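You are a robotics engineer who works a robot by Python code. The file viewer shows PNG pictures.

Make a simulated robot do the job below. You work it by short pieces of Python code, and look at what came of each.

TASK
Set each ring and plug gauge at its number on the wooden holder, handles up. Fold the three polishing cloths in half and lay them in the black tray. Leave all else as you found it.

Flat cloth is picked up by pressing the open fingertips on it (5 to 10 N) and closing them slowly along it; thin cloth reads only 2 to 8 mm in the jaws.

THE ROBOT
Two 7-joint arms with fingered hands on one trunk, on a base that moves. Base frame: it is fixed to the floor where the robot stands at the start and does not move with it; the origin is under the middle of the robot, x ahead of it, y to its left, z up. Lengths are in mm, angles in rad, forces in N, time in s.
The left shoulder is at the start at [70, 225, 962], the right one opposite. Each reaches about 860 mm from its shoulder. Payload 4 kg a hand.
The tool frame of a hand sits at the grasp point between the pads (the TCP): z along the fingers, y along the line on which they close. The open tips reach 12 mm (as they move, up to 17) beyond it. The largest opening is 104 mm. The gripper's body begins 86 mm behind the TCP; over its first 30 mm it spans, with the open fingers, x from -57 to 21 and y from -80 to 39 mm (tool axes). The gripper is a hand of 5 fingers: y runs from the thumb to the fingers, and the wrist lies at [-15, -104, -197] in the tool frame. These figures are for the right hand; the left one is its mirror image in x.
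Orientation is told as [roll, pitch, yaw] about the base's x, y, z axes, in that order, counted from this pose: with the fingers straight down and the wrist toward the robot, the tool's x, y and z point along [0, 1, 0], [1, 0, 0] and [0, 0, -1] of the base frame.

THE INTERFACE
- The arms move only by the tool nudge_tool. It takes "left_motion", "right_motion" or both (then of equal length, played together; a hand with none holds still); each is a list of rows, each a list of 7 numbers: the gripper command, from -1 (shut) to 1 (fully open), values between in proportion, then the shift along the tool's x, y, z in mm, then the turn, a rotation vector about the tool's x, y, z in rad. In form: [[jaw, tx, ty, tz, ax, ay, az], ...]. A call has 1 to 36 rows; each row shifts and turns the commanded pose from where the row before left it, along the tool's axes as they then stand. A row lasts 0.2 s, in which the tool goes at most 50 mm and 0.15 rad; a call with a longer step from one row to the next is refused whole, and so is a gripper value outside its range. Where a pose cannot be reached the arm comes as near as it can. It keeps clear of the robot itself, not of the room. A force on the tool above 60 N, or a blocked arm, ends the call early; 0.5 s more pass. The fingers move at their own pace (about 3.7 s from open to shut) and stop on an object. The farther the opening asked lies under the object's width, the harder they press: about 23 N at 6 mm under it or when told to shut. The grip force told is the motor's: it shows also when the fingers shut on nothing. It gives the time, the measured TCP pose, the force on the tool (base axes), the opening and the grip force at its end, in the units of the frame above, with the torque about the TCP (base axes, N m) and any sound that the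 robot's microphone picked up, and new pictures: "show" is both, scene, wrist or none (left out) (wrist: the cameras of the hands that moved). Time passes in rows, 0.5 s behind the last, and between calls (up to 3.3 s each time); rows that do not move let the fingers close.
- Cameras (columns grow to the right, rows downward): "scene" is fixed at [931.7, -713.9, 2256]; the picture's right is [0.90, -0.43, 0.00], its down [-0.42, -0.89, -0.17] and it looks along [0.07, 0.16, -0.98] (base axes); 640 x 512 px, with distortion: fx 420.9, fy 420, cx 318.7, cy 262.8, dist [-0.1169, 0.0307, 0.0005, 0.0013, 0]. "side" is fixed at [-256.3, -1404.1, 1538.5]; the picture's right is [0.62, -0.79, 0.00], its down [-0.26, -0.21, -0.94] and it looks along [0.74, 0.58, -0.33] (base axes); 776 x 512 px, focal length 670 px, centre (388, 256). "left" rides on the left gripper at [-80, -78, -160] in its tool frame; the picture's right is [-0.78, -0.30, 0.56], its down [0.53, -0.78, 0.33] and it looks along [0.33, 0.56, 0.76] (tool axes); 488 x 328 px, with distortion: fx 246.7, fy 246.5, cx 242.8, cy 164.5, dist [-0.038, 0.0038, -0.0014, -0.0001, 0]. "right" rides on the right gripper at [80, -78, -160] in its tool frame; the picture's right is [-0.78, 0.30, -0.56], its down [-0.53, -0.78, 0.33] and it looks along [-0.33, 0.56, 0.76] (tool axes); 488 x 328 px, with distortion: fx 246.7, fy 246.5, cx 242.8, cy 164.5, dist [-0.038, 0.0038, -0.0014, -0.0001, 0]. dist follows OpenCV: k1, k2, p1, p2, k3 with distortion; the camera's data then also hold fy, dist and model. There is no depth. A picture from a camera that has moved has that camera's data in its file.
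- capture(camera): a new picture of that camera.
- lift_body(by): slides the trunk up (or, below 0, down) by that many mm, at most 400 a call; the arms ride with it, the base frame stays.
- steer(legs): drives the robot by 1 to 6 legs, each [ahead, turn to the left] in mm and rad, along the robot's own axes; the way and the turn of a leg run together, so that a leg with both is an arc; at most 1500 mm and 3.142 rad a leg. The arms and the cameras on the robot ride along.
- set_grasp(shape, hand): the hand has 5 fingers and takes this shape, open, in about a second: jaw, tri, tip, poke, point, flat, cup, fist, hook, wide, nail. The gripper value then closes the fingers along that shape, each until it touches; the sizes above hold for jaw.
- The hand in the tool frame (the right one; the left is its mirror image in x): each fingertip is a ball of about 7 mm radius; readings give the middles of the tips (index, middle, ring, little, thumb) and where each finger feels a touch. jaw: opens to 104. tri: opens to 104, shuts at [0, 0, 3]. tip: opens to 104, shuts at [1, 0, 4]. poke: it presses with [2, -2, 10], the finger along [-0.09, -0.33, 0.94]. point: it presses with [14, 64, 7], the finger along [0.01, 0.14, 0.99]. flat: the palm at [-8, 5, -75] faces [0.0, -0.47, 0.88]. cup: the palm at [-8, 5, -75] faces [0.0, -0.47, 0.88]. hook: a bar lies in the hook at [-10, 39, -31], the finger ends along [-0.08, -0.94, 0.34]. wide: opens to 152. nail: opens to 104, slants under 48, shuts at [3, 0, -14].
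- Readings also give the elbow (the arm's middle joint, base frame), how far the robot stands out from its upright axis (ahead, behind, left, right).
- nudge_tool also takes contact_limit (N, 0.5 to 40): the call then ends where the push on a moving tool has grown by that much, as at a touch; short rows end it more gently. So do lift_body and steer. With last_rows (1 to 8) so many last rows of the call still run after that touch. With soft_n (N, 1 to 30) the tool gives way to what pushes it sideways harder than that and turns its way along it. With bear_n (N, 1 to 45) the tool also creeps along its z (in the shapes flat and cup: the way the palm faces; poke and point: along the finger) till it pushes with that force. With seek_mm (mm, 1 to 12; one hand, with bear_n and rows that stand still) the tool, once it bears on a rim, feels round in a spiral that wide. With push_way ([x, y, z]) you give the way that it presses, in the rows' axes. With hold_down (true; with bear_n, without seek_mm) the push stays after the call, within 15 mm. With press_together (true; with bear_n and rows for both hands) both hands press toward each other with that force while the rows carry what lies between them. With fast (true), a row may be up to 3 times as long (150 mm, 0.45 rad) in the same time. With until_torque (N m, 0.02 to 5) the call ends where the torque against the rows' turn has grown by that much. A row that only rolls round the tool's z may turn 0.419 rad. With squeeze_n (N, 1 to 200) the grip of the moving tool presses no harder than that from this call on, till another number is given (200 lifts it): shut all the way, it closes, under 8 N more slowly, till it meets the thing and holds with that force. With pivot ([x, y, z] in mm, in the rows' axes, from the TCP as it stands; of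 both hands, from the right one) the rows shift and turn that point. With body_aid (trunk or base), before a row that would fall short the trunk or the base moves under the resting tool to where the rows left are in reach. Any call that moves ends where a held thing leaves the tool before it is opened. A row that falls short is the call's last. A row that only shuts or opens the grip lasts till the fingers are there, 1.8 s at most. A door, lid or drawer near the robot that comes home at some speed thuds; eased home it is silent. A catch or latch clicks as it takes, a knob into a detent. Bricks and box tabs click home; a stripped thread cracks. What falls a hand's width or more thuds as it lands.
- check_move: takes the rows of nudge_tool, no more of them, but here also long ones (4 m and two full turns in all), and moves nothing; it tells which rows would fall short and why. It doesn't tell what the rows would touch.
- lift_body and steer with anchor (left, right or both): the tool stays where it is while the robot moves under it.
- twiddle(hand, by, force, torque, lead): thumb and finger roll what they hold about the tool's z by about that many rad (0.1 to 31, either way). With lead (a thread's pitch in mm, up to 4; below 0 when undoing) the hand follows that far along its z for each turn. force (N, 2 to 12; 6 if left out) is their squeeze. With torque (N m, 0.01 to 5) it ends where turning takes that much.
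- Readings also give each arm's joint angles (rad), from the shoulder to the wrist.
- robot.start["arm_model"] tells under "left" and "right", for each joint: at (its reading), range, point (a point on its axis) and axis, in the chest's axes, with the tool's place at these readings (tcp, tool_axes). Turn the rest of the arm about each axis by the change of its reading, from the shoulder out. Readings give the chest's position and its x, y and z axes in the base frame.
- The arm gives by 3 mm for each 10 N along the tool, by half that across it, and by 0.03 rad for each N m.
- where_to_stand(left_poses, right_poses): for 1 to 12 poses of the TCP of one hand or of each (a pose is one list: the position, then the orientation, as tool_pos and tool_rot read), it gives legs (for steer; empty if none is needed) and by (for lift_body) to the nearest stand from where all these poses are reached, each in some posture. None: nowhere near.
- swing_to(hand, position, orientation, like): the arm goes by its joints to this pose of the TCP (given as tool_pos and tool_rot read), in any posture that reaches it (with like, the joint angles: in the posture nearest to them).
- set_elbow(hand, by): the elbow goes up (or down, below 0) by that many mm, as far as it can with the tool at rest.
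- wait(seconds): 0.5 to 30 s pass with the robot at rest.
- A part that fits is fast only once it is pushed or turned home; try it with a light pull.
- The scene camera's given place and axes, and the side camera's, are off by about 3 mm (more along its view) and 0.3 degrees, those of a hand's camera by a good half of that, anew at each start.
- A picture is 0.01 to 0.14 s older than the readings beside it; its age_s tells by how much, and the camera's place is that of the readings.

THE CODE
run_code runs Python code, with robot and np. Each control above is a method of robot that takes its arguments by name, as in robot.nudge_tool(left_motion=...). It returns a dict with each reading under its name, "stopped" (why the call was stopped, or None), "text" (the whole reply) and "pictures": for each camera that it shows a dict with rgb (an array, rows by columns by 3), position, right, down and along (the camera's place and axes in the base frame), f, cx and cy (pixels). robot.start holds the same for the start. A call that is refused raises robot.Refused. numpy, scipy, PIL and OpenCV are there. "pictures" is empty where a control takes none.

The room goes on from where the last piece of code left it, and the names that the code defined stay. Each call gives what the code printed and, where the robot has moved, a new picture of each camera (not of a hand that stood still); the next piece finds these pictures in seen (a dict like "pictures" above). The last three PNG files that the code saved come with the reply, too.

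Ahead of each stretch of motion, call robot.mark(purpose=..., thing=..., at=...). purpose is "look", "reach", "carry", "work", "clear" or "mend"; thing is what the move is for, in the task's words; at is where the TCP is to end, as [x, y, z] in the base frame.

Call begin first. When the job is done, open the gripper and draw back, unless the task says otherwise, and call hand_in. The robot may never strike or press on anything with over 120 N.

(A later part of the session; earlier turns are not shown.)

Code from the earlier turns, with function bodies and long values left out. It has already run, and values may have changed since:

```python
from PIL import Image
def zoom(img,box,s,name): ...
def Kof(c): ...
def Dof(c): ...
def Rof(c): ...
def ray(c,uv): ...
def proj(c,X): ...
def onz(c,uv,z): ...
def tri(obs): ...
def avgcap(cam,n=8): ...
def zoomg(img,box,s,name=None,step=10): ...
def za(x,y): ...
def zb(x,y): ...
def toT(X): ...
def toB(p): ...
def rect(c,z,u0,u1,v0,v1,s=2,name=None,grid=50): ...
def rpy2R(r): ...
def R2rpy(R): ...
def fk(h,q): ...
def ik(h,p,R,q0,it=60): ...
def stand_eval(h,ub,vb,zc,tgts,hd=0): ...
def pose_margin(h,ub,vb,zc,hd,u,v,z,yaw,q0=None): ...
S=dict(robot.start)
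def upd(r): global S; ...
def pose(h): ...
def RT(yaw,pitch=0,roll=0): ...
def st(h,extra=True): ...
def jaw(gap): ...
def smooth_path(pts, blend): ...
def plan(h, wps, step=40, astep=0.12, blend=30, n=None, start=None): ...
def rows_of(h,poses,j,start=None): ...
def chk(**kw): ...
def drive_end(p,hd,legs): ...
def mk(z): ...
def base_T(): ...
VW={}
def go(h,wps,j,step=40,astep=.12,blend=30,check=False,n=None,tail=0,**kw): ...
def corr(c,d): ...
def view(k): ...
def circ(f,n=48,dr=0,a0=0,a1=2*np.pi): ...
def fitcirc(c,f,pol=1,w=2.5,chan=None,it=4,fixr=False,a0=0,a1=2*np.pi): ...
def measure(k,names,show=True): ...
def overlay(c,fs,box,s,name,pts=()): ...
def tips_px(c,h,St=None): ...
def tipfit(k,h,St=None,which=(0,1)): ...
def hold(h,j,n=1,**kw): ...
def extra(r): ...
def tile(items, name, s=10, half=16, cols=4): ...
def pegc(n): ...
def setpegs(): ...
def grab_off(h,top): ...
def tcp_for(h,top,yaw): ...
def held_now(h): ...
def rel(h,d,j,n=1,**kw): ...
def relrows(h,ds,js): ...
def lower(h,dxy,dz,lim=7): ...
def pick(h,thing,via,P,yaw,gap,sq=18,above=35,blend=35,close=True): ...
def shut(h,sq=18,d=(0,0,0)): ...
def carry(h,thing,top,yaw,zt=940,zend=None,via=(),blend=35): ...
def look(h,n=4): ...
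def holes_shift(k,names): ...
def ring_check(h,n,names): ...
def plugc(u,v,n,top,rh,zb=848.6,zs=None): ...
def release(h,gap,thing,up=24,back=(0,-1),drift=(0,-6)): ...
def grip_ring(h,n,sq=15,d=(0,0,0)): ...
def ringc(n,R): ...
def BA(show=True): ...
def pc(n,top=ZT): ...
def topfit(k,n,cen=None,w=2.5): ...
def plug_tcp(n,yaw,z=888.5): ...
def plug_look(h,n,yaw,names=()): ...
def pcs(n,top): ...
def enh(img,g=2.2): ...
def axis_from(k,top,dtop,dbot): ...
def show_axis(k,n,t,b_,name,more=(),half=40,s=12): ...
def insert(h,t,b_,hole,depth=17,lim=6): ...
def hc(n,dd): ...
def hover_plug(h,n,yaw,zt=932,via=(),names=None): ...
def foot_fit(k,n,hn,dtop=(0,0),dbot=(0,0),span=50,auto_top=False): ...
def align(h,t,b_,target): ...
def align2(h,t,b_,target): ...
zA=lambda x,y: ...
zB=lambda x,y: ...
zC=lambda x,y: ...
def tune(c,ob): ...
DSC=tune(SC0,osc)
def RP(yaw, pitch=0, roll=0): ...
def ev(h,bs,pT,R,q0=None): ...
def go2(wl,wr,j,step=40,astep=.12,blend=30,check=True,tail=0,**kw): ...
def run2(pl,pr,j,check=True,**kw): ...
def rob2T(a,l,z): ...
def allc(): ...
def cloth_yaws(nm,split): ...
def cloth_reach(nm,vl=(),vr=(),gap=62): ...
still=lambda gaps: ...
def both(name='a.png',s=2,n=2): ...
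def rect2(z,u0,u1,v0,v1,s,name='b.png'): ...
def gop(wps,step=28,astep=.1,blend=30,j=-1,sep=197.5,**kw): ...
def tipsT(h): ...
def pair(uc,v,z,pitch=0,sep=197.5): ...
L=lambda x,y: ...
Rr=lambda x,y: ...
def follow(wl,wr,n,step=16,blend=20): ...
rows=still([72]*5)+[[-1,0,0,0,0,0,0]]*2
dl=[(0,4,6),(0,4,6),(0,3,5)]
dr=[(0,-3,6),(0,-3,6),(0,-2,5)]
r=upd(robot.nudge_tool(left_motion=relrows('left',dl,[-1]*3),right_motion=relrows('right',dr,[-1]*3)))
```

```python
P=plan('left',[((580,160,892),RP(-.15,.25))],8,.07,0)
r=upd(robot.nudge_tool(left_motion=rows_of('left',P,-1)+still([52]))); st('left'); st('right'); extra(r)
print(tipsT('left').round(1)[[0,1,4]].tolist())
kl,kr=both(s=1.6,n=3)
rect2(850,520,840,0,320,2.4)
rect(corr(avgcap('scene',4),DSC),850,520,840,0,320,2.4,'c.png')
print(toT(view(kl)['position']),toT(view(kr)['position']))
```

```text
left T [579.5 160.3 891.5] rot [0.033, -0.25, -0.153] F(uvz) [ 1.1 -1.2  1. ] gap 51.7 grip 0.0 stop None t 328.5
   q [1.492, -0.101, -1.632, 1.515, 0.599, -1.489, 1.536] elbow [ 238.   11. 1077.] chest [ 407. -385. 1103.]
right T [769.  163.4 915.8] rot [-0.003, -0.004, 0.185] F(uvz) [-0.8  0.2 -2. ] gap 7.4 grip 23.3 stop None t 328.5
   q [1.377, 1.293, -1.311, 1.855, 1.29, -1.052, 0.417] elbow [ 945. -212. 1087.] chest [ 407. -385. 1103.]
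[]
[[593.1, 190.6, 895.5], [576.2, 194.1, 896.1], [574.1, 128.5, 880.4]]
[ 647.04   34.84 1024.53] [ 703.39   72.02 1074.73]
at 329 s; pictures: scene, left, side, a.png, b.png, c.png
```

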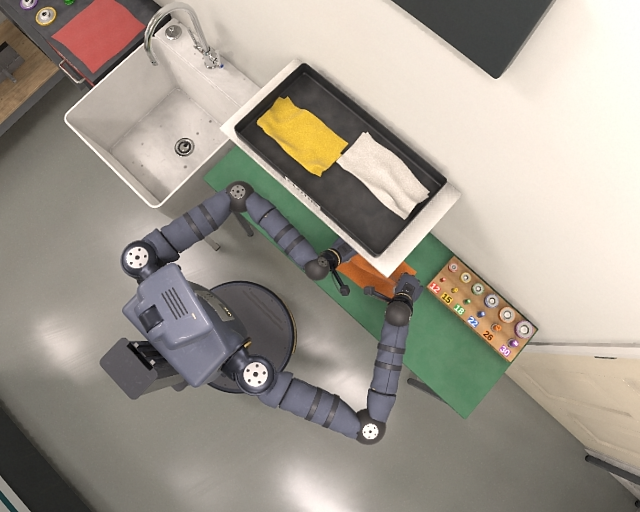

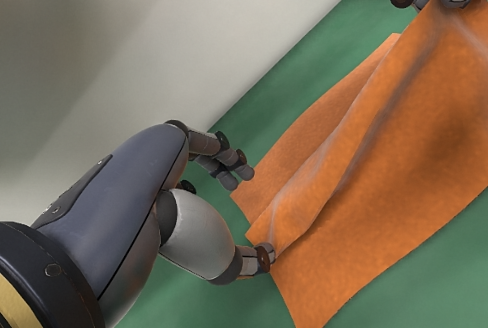

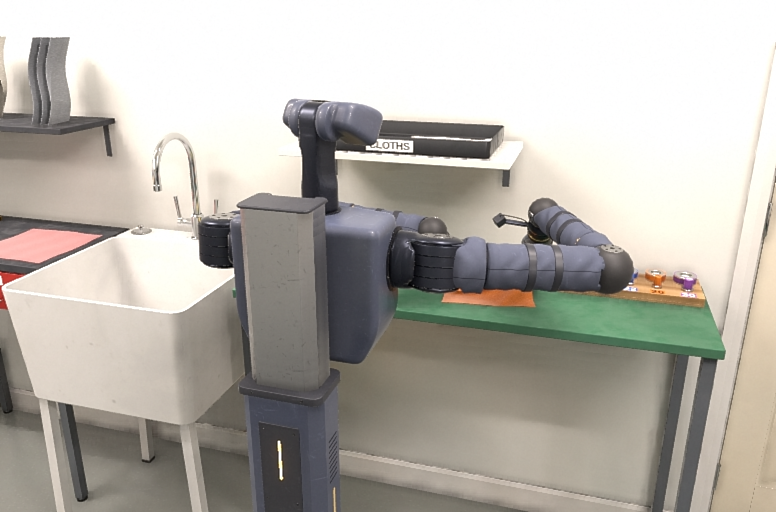

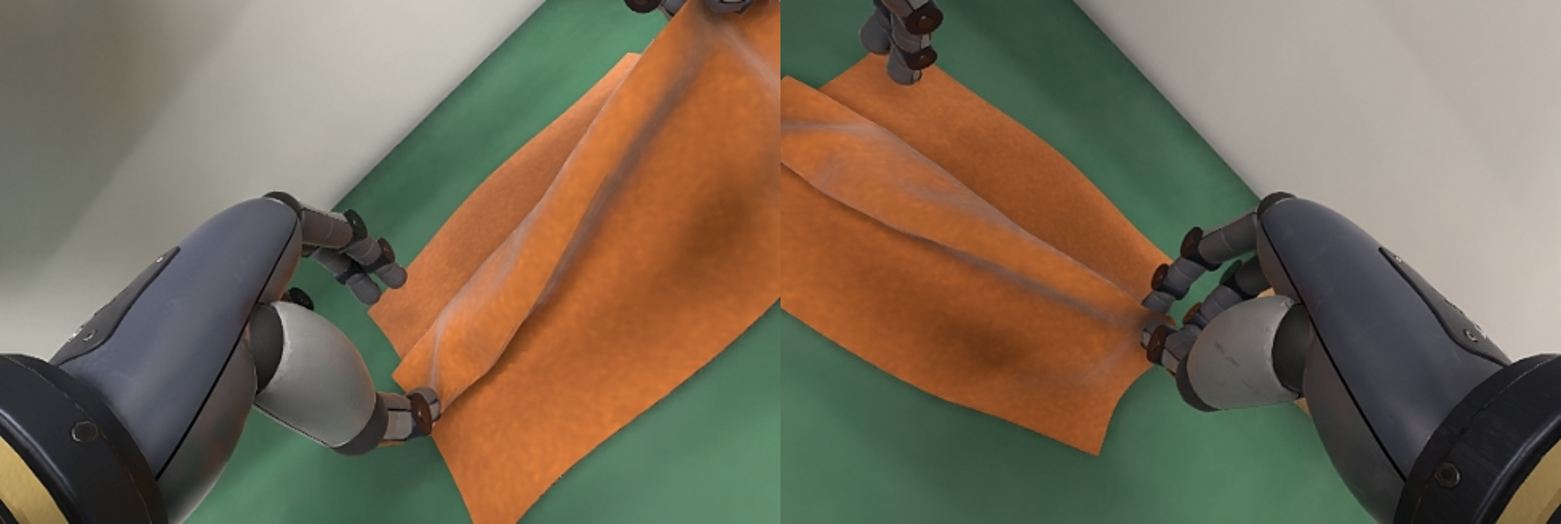

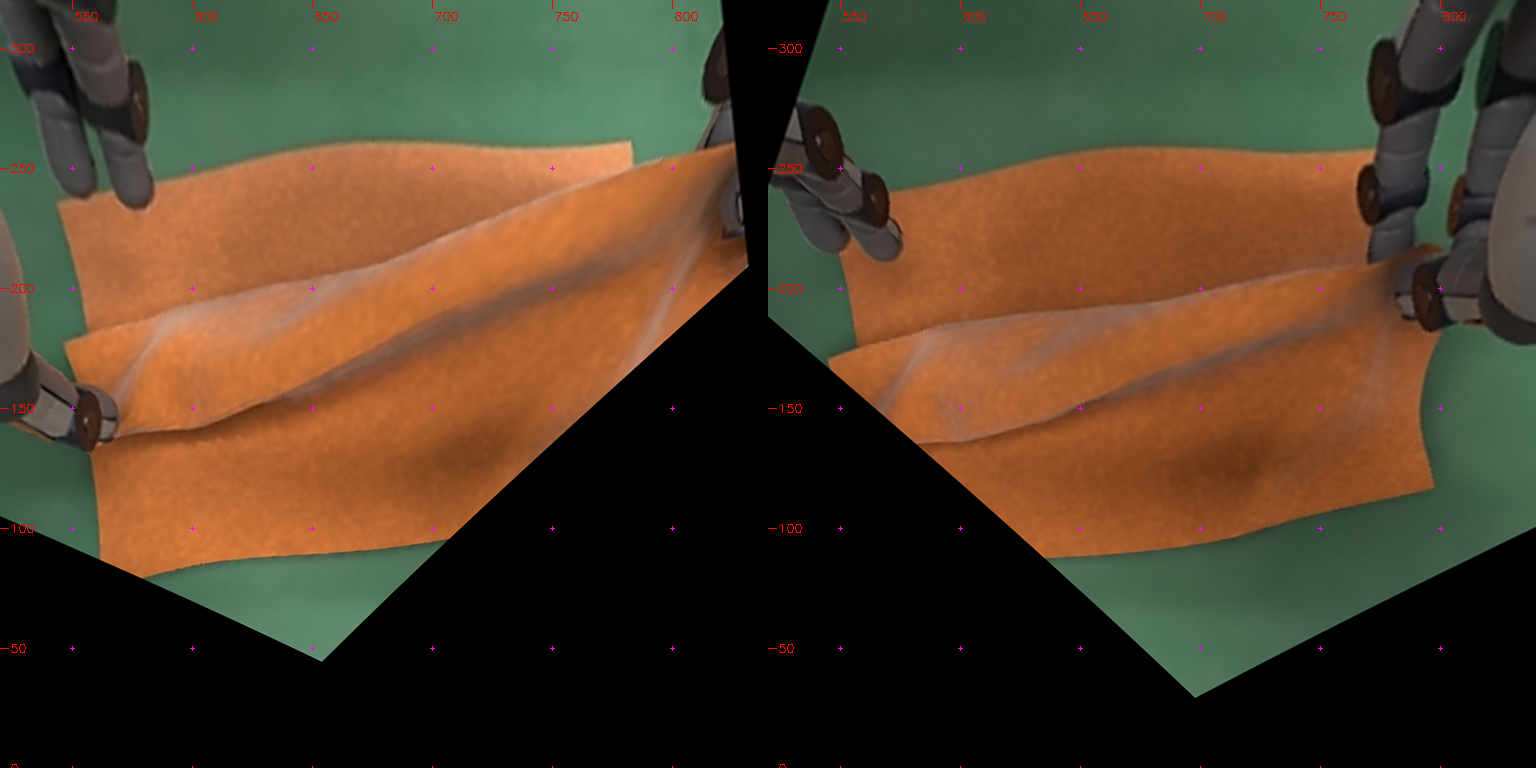

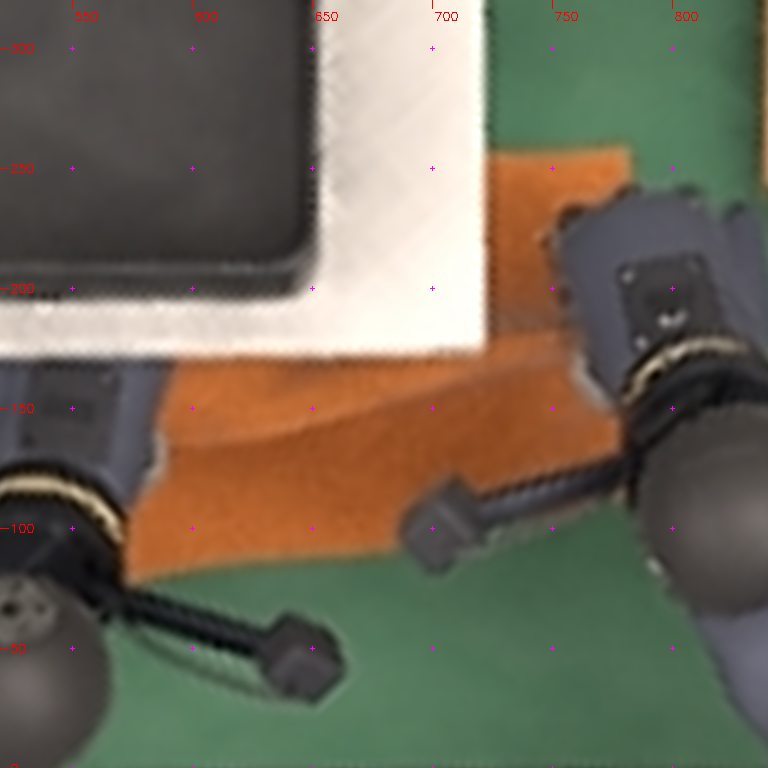

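```python
Rl=RP(-.06,0)
P=plan('left',[((581,150,885),RP(-.08,.06)),((581,150,866),Rl)],8,.07,8)
r=upd(robot.nudge_tool(left_motion=rows_of('left',P+[P[-1]],jaw(52)))); st('left'); st('right'); extra(r)
print(tipsT('left').round(1)[[0,1,4]].tolist())
kl,kr=both(s=1.6,n=3)
a=Image.fromarray(VW[kl]['rgb']).crop((190,140,330,280)).resize((840,840),Image.BICUBIC)
b=Image.fromarray(VW[kr]['rgb']).crop((0,10,140,150)).resize((840,840),Image.BICUBIC)
Image.fromarray(np.concatenate([np.array(a),np.array(b)],1)).save('b.png')
```

```text
left T [581.  150.4 866. ] rot [0.003, 0.005, -0.059] F(uvz) [ 2.1 -1.   1.6] gap 51.9 grip 0.0 stop None t 330.7
   q [1.433, -0.145, -1.536, 1.353, 0.791, -1.515, 1.45] elbow [ 252.    6. 1059.] chest [ 407. -385. 1103.]
right T [768.9 163.3 915.8] rot [-0.003, -0.004, 0.185] F(uvz) [-0.4  0.8 -1.3] gap 7.4 grip 23.6 stop None t 330.7
   q [1.377, 1.293, -1.311, 1.855, 1.29, -1.052, 0.417] elbow [ 945. -212. 1087.] chest [ 407. -385. 1103.]
[]
[[591.8, 181.8, 862.1], [574.7, 183.8, 861.9], [578.6, 116.5, 863.4]]
at 331 s; pictures: scene, left, side, a.png, b.png
```

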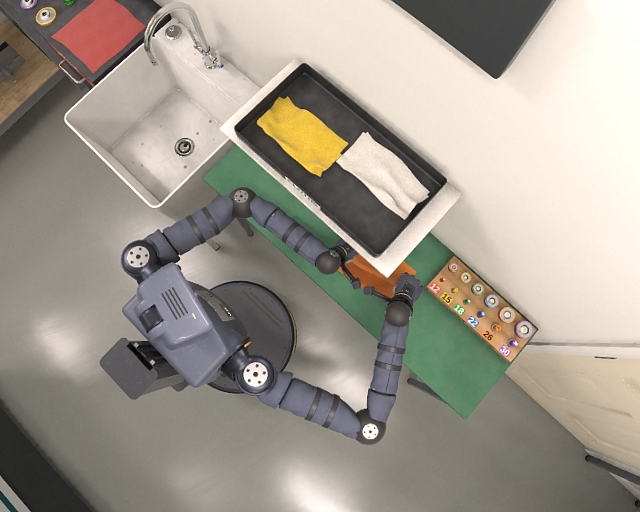

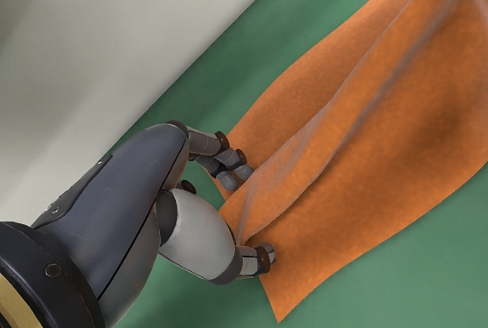

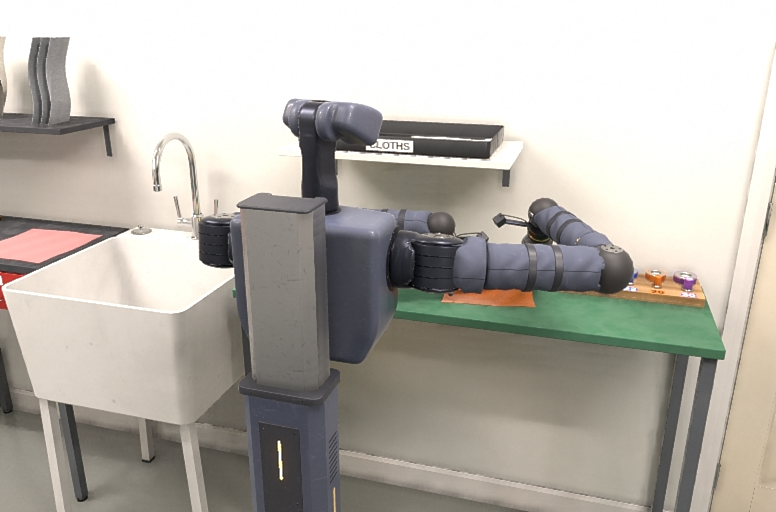

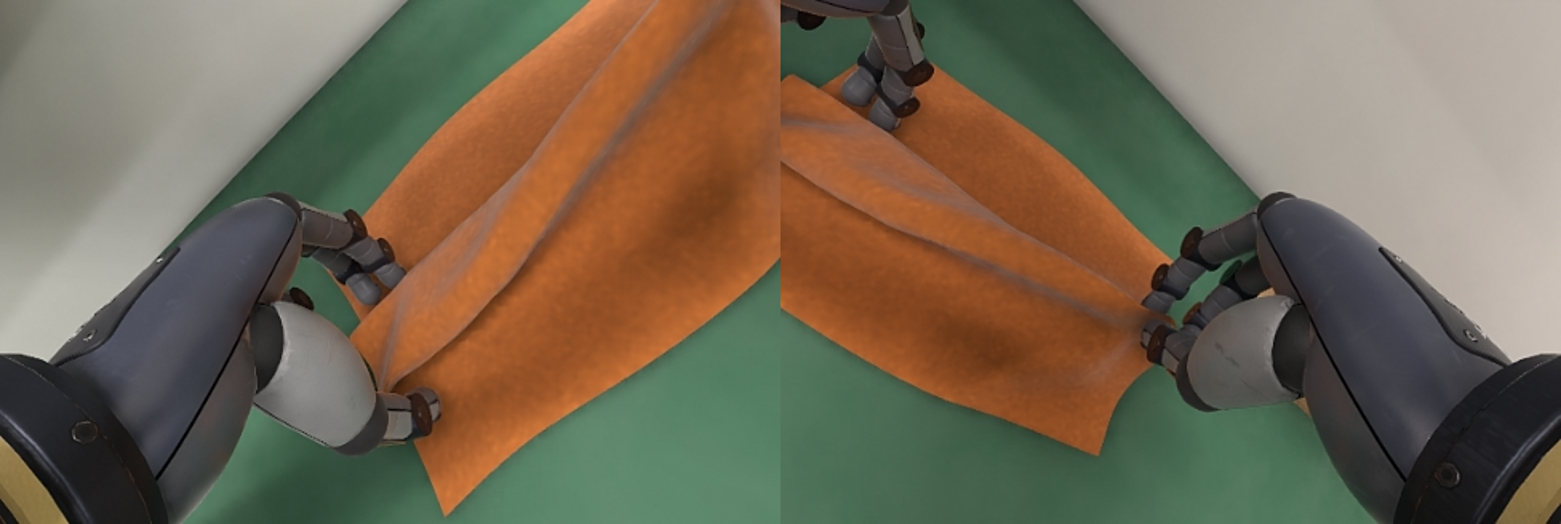

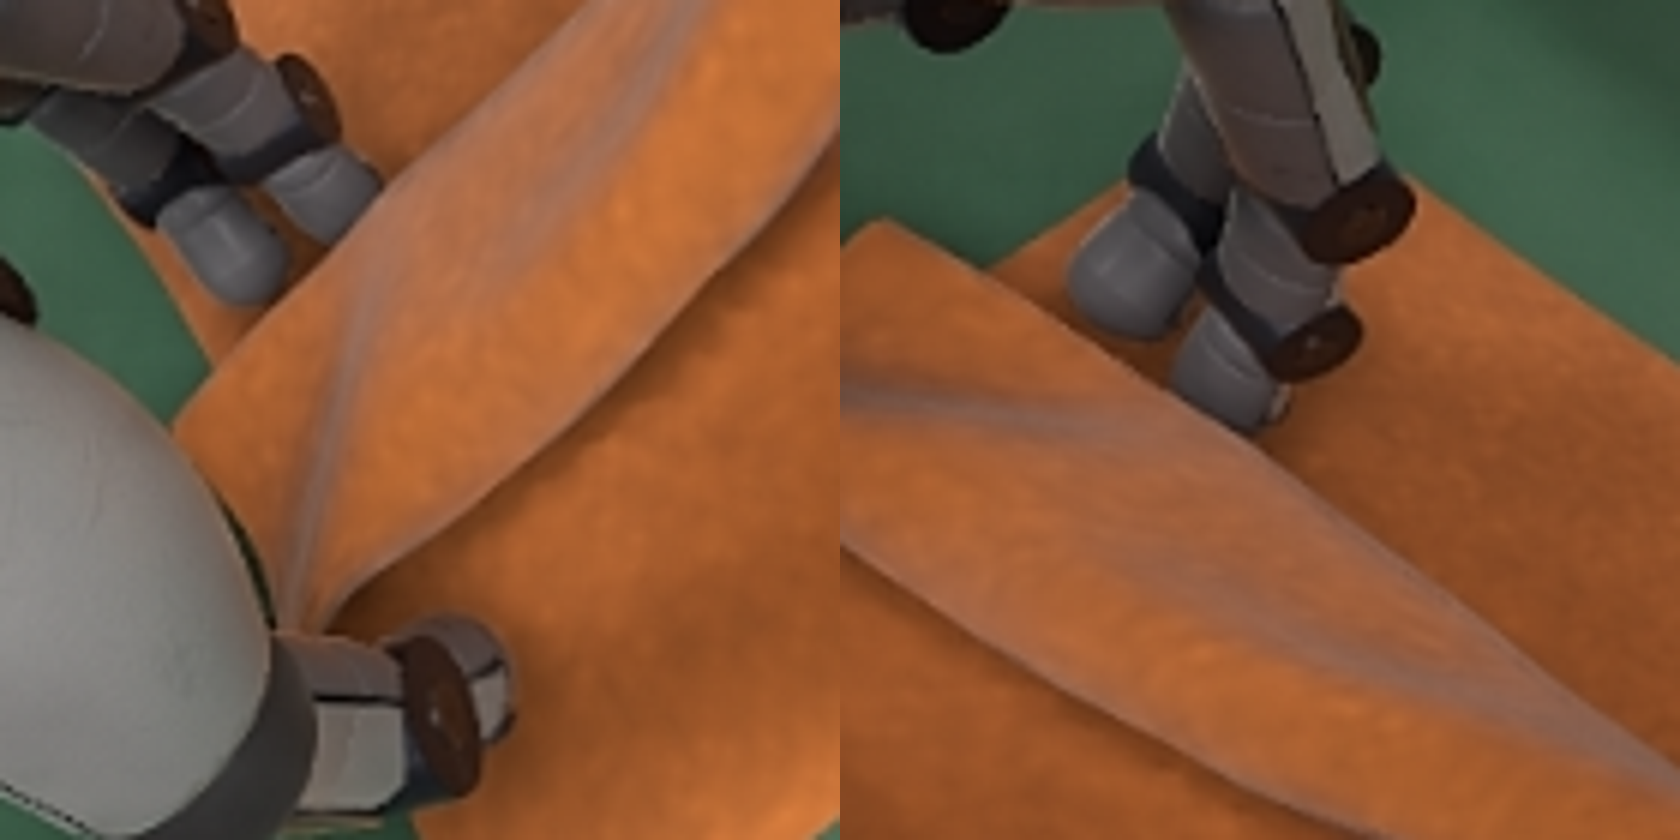

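```python
P=plan('left',[((581,151,865.2),RP(-.06,.02))],8,.07,0)
r=upd(robot.nudge_tool(left_motion=rows_of('left',P,jaw(52))+[[-1,0,0,0,0,0,0]]*2)); st('left'); st('right'); extra(r)
print(S['left_fingertips'])
kl,kr=both(s=1.6,n=3)
rect2(850,520,840,0,320,2.4)
a=Image.fromarray(VW[kl]['rgb']).crop((190,140,330,280)).resize((840,840),Image.BICUBIC)
b=Image.fromarray(VW[kr]['rgb']).crop((0,10,140,150)).resize((840,840),Image.BICUBIC)
Image.fromarray(np.concatenate([np.array(a),np.array(b)],1)).save('c.png')
```

```text
left T [581.4 151.  867.1] rot [0.002, -0.026, -0.057] F(uvz) [1.2 0.9 3.2] gap 0.0 grip 23.1 stop None t 336.4
   q [1.433, -0.141, -1.546, 1.372, 0.761, -1.517, 1.475] elbow [ 251.    7. 1059.] chest [ 407. -385. 1103.]
right T [768.8 163.3 915.8] rot [-0.003, -0.004, 0.185] F(uvz) [-0.7  0.8 -1.4] gap 7.3 grip 23.1 stop None t 336.4
   q [1.377, 1.293, -1.311, 1.855, 1.29, -1.052, 0.417] elbow [ 945. -212. 1087.] chest [ 407. -385. 1103.]
['left_mean force: [1.34, -1.26, 3.17]', 'right_mean force: [0.5, 0.84, -1.47]']
[[-10.3, 4.1, 4.6], [8.8, 4.6, 5.2], [24.1, -7.5, -60.8], [36.1, -8.7, -67.9], [-0.2, -9.4, 4.0]]
at 336 s; pictures: scene, left, side, a.png, b.png, c.png
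```

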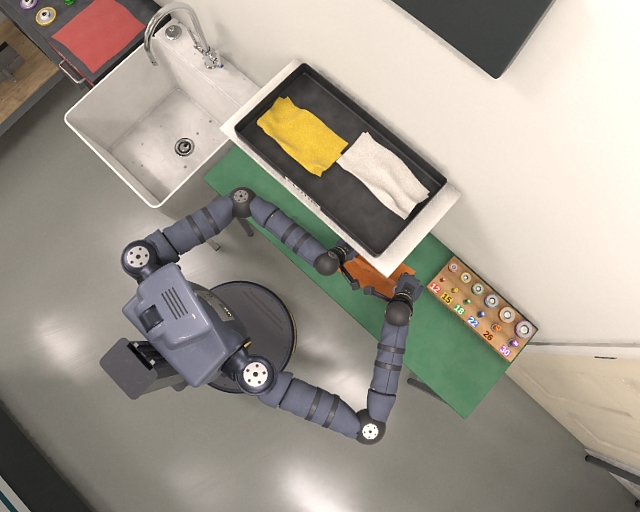

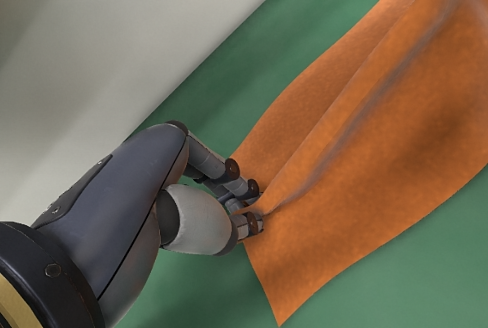

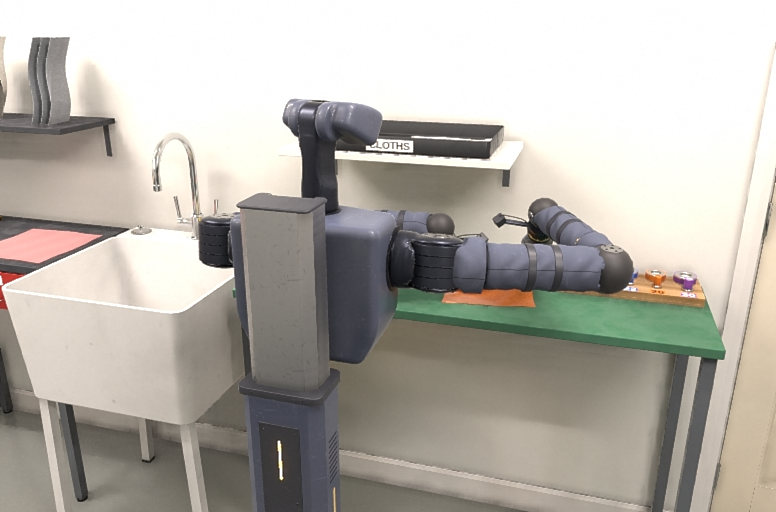

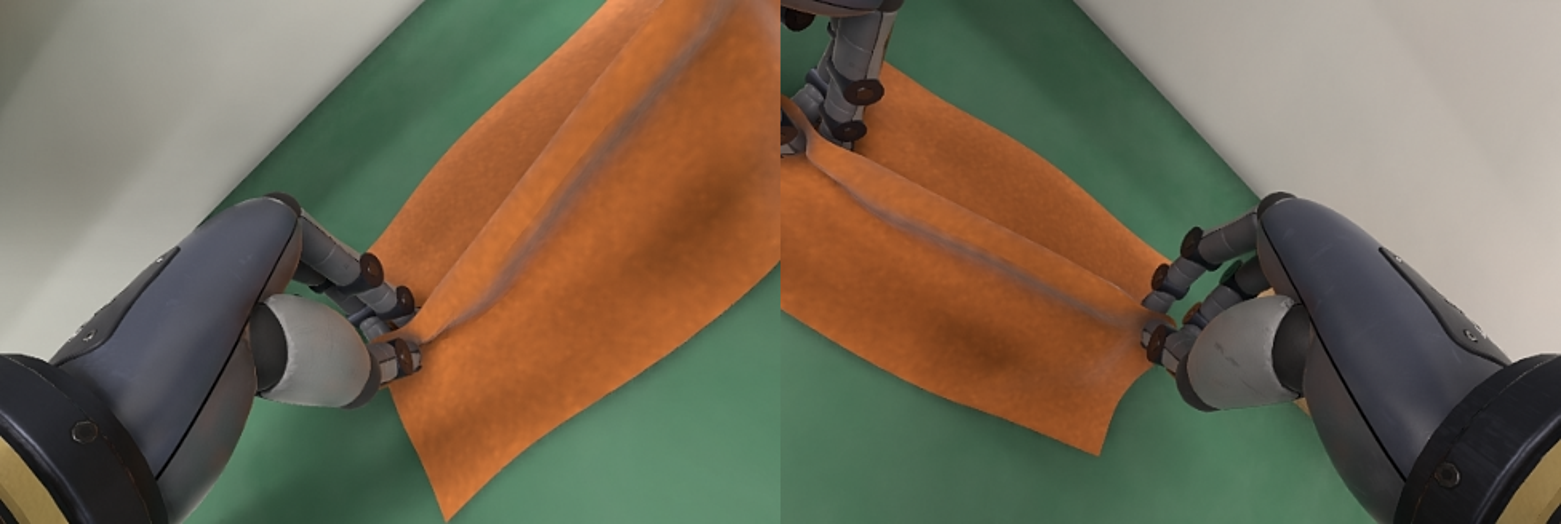

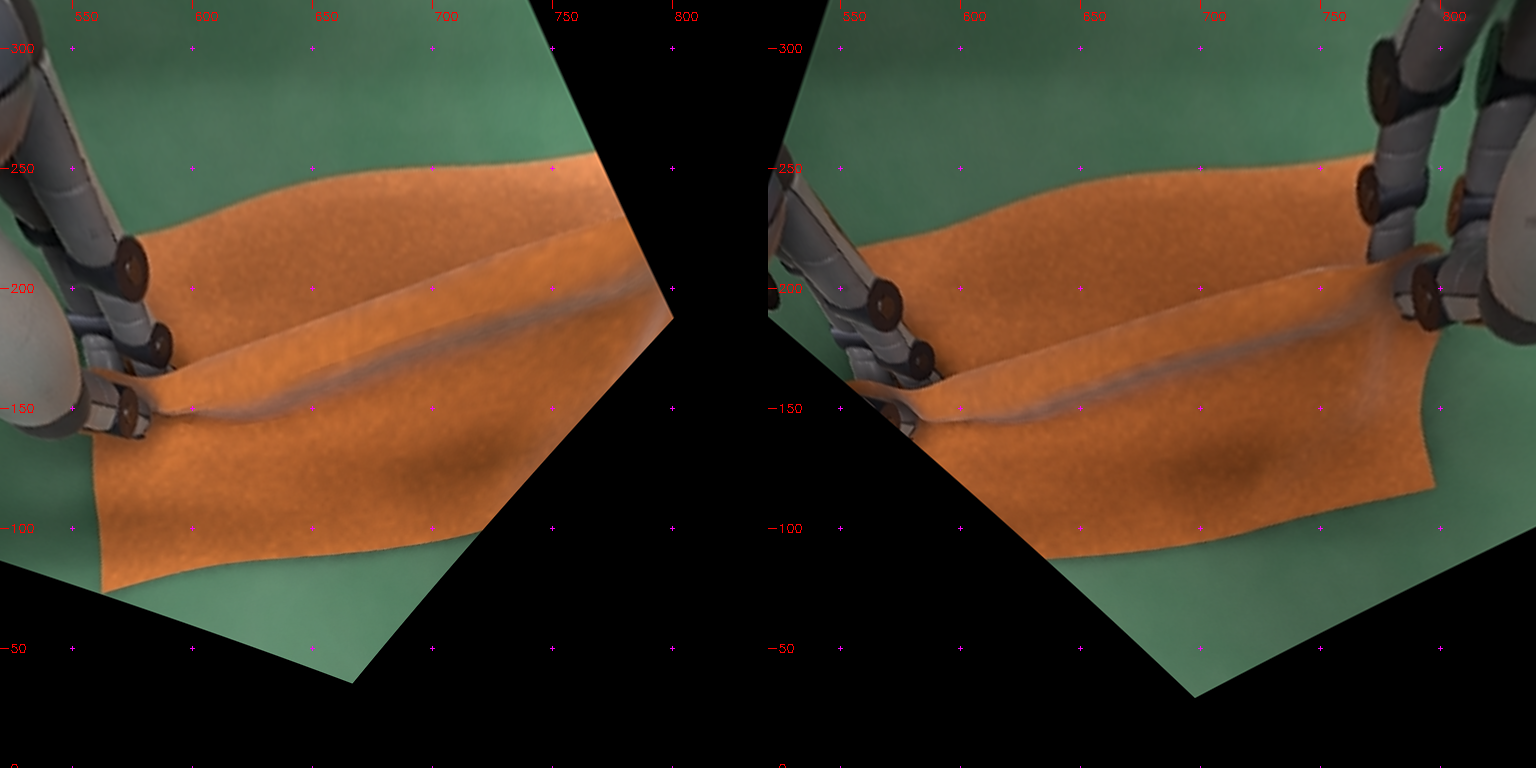

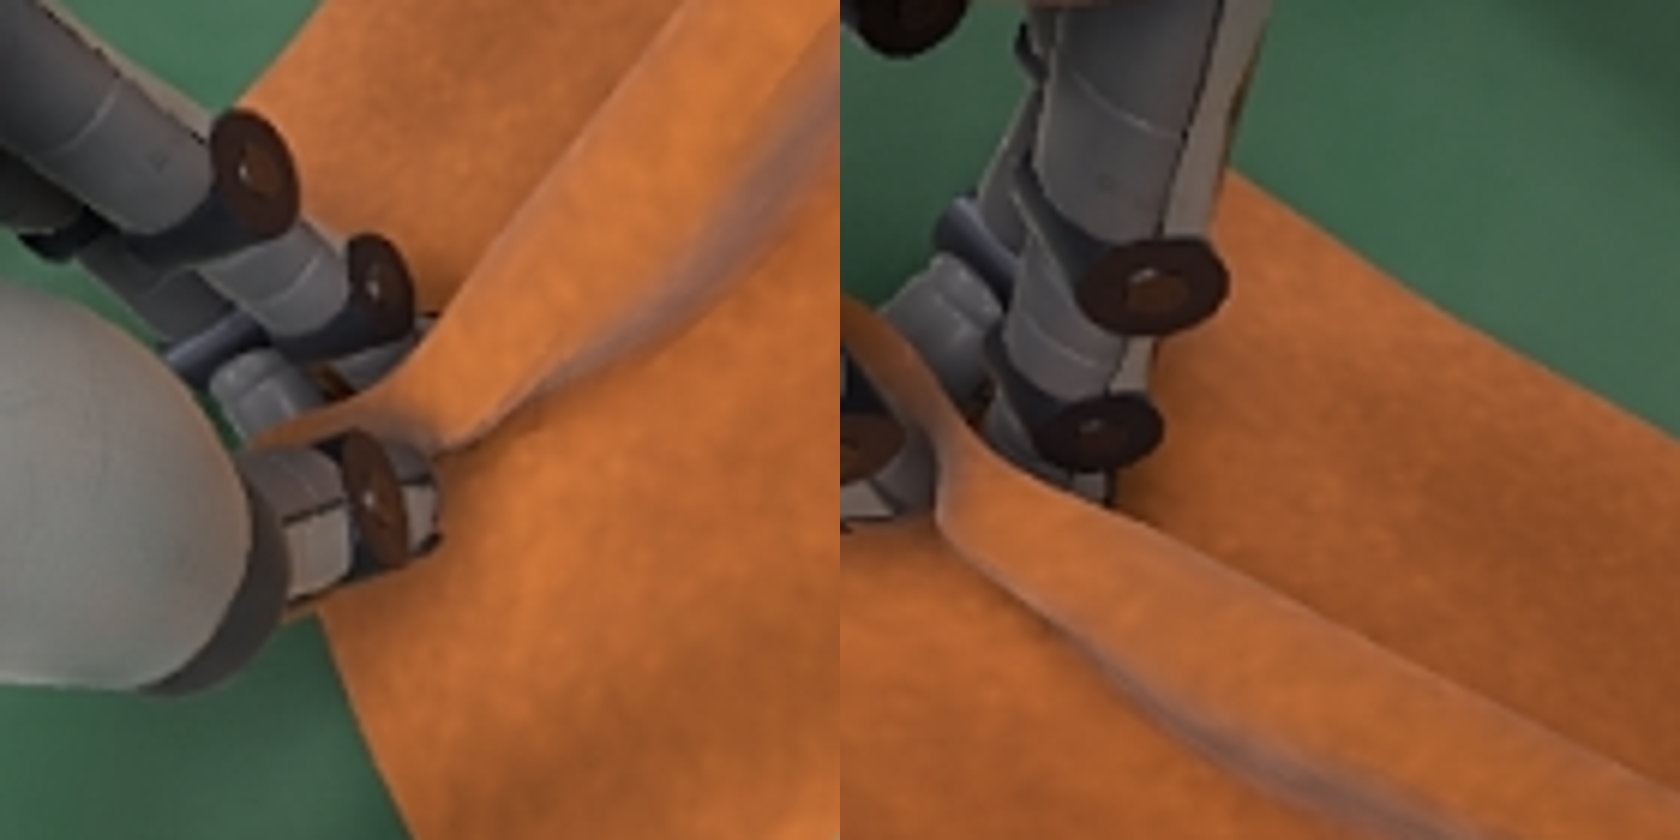

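```python
dl=[(0,0,7),(0,0,10),(0,0,12),(0,0,11)]
r=upd(robot.nudge_tool(left_motion=relrows('left',dl,[-1]*4))); st('left'); st('right'); extra(r)
print(S['left_fingertips'])
kl,kr=both(s=1.6,n=3)
rect2(850,520,840,0,320,2.4)
print(toT(view(kl)['position']),toT(view(kr)['position']))
```

```text
left T [581.7 150.6 905.5] rot [0.002, -0.023, -0.059] F(uvz) [ 1.  -0.8 -1.9] gap 0.0 grip 23.2 stop None t 337.6
   q [1.506, -0.145, -1.501, 1.379, 0.829, -1.559, 1.447] elbow [ 252.    9. 1082.] chest [ 407. -385. 1101.]
right T [768.9 163.3 916.1] rot [-0.003, -0.004, 0.185] F(uvz) [ 0.4  0.5 -1. ] gap 7.3 grip 23.4 stop None t 337.6
   q [1.381, 1.293, -1.309, 1.855, 1.292, -1.058, 0.415] elbow [ 945. -212. 1086.] chest [ 407. -385. 1101.]
[]
[[-10.3, 4.1, 4.6], [8.7, 6.2, 4.9], [24.5, -2.8, -66.5], [35.7, -5.0, -69.6], [-0.2, -9.4, 4.0]]
[ 657.58   64.82 1063.16] [ 703.45   71.89 1075.03]
at 338 s; pictures: scene, left, side, a.png, b.png
```

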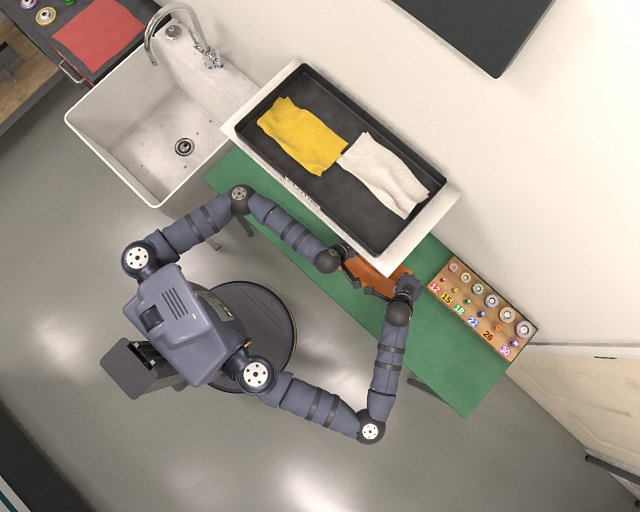

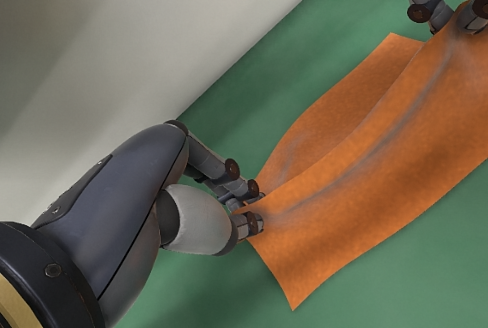

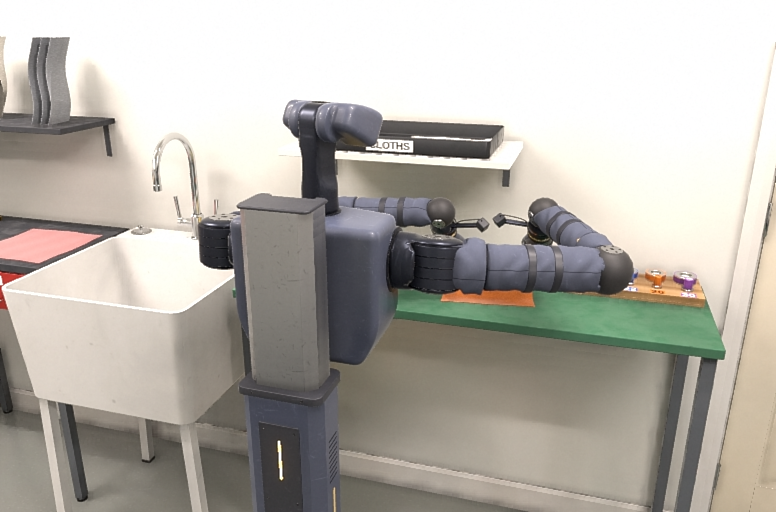

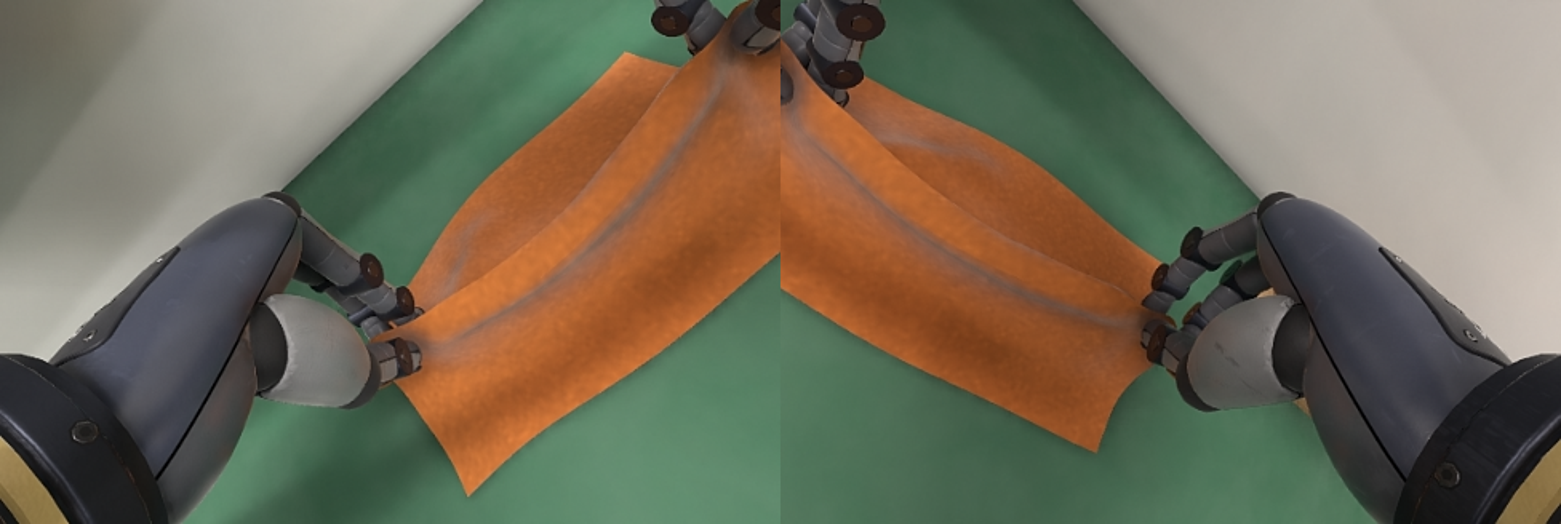

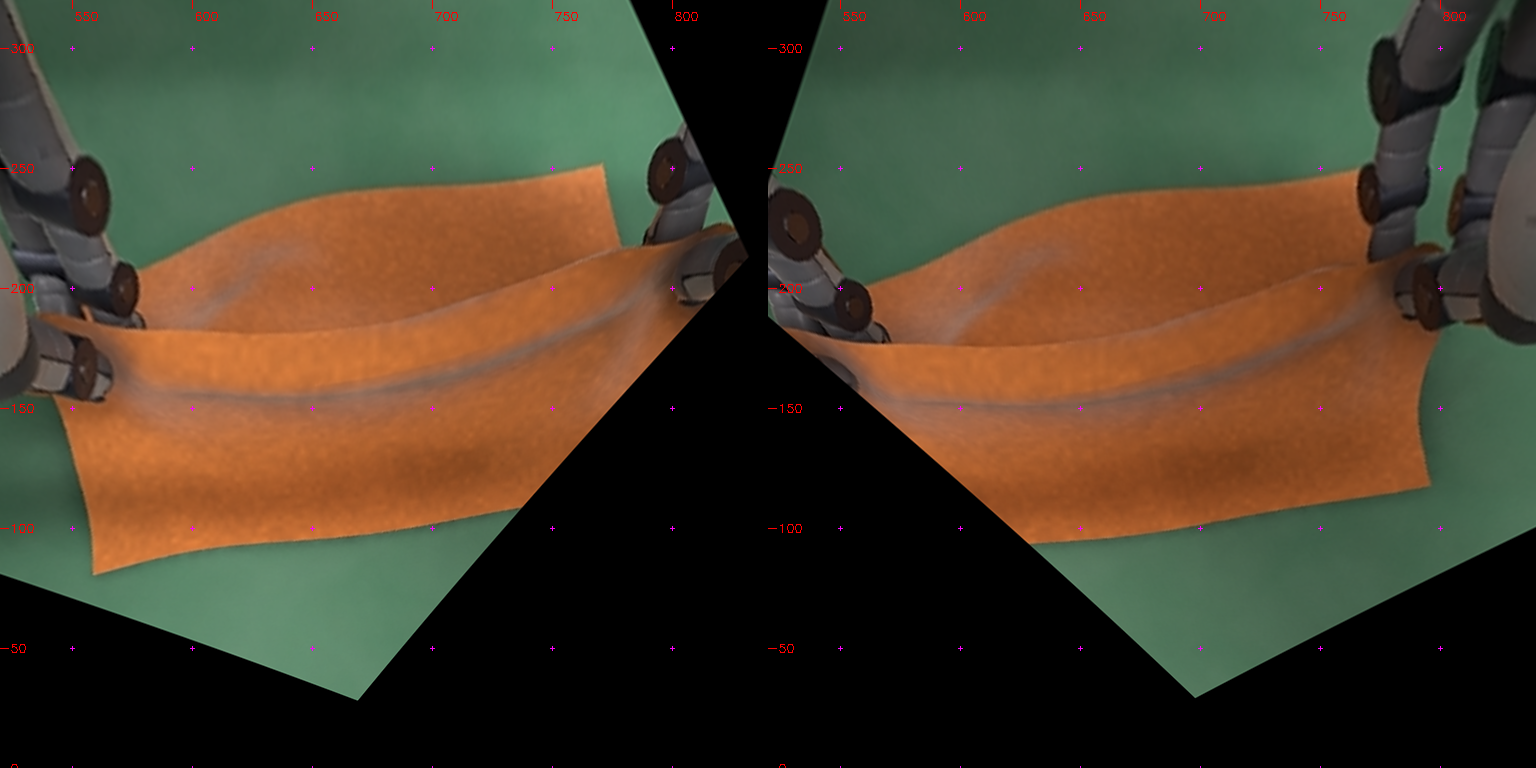

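```python
P=plan('right',[((768,181,892),RP(.2,-.2))],8,.07,0)
rows=rows_of('right',P,-1)+still([52])
t=robot.check_move(right_motion=rows)['text']; print(t[:60])
if t.startswith('every'):
    r=upd(robot.nudge_tool(right_motion=rows)); st('left'); st('right'); extra(r)
print(tipsT('right').round(1)[[0,1,4]].tolist())
kl,kr=both(s=1.6,n=3)
rect2(850,520,840,0,320,2.4)
rect(corr(avgcap('scene',4),DSC),850,520,840,0,320,2.4,'c.png')
print(toT(view(kl)['position']),toT(view(kr)['position']))
```

```text
every row is in reach
right fingertips at the last pose, as 
left T [581.2 150.6 905.9] rot [0.002, -0.023, -0.059] F(uvz) [ 1.7 -0.3 -1.6] gap 0.0 grip 23.2 stop None t 339.7
   q [1.508, -0.143, -1.501, 1.381, 0.829, -1.56, 1.449] elbow [ 252.    9. 1082.] chest [ 407. -385. 1101.]
right T [767.6 181.1 891.7] rot [0.042, 0.195, 0.199] F(uvz) [-1.   2.6 -2.5] gap 51.7 grip 0.1 stop None t 339.7
   q [1.395, 1.129, -1.323, 1.614, 1.412, -1.218, 0.295] elbow [ 924. -162. 1078.] chest [ 407. -385. 1101.]
[]
[[752.1, 210.5, 881.9], [770.1, 213.8, 880.7], [774.5, 148.4, 894.8]]
[ 657.07   64.92 1063.56] [ 703.8   123.51 1066.32]
at 340 s; pictures: scene, right, side, a.png, b.png, c.png
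```

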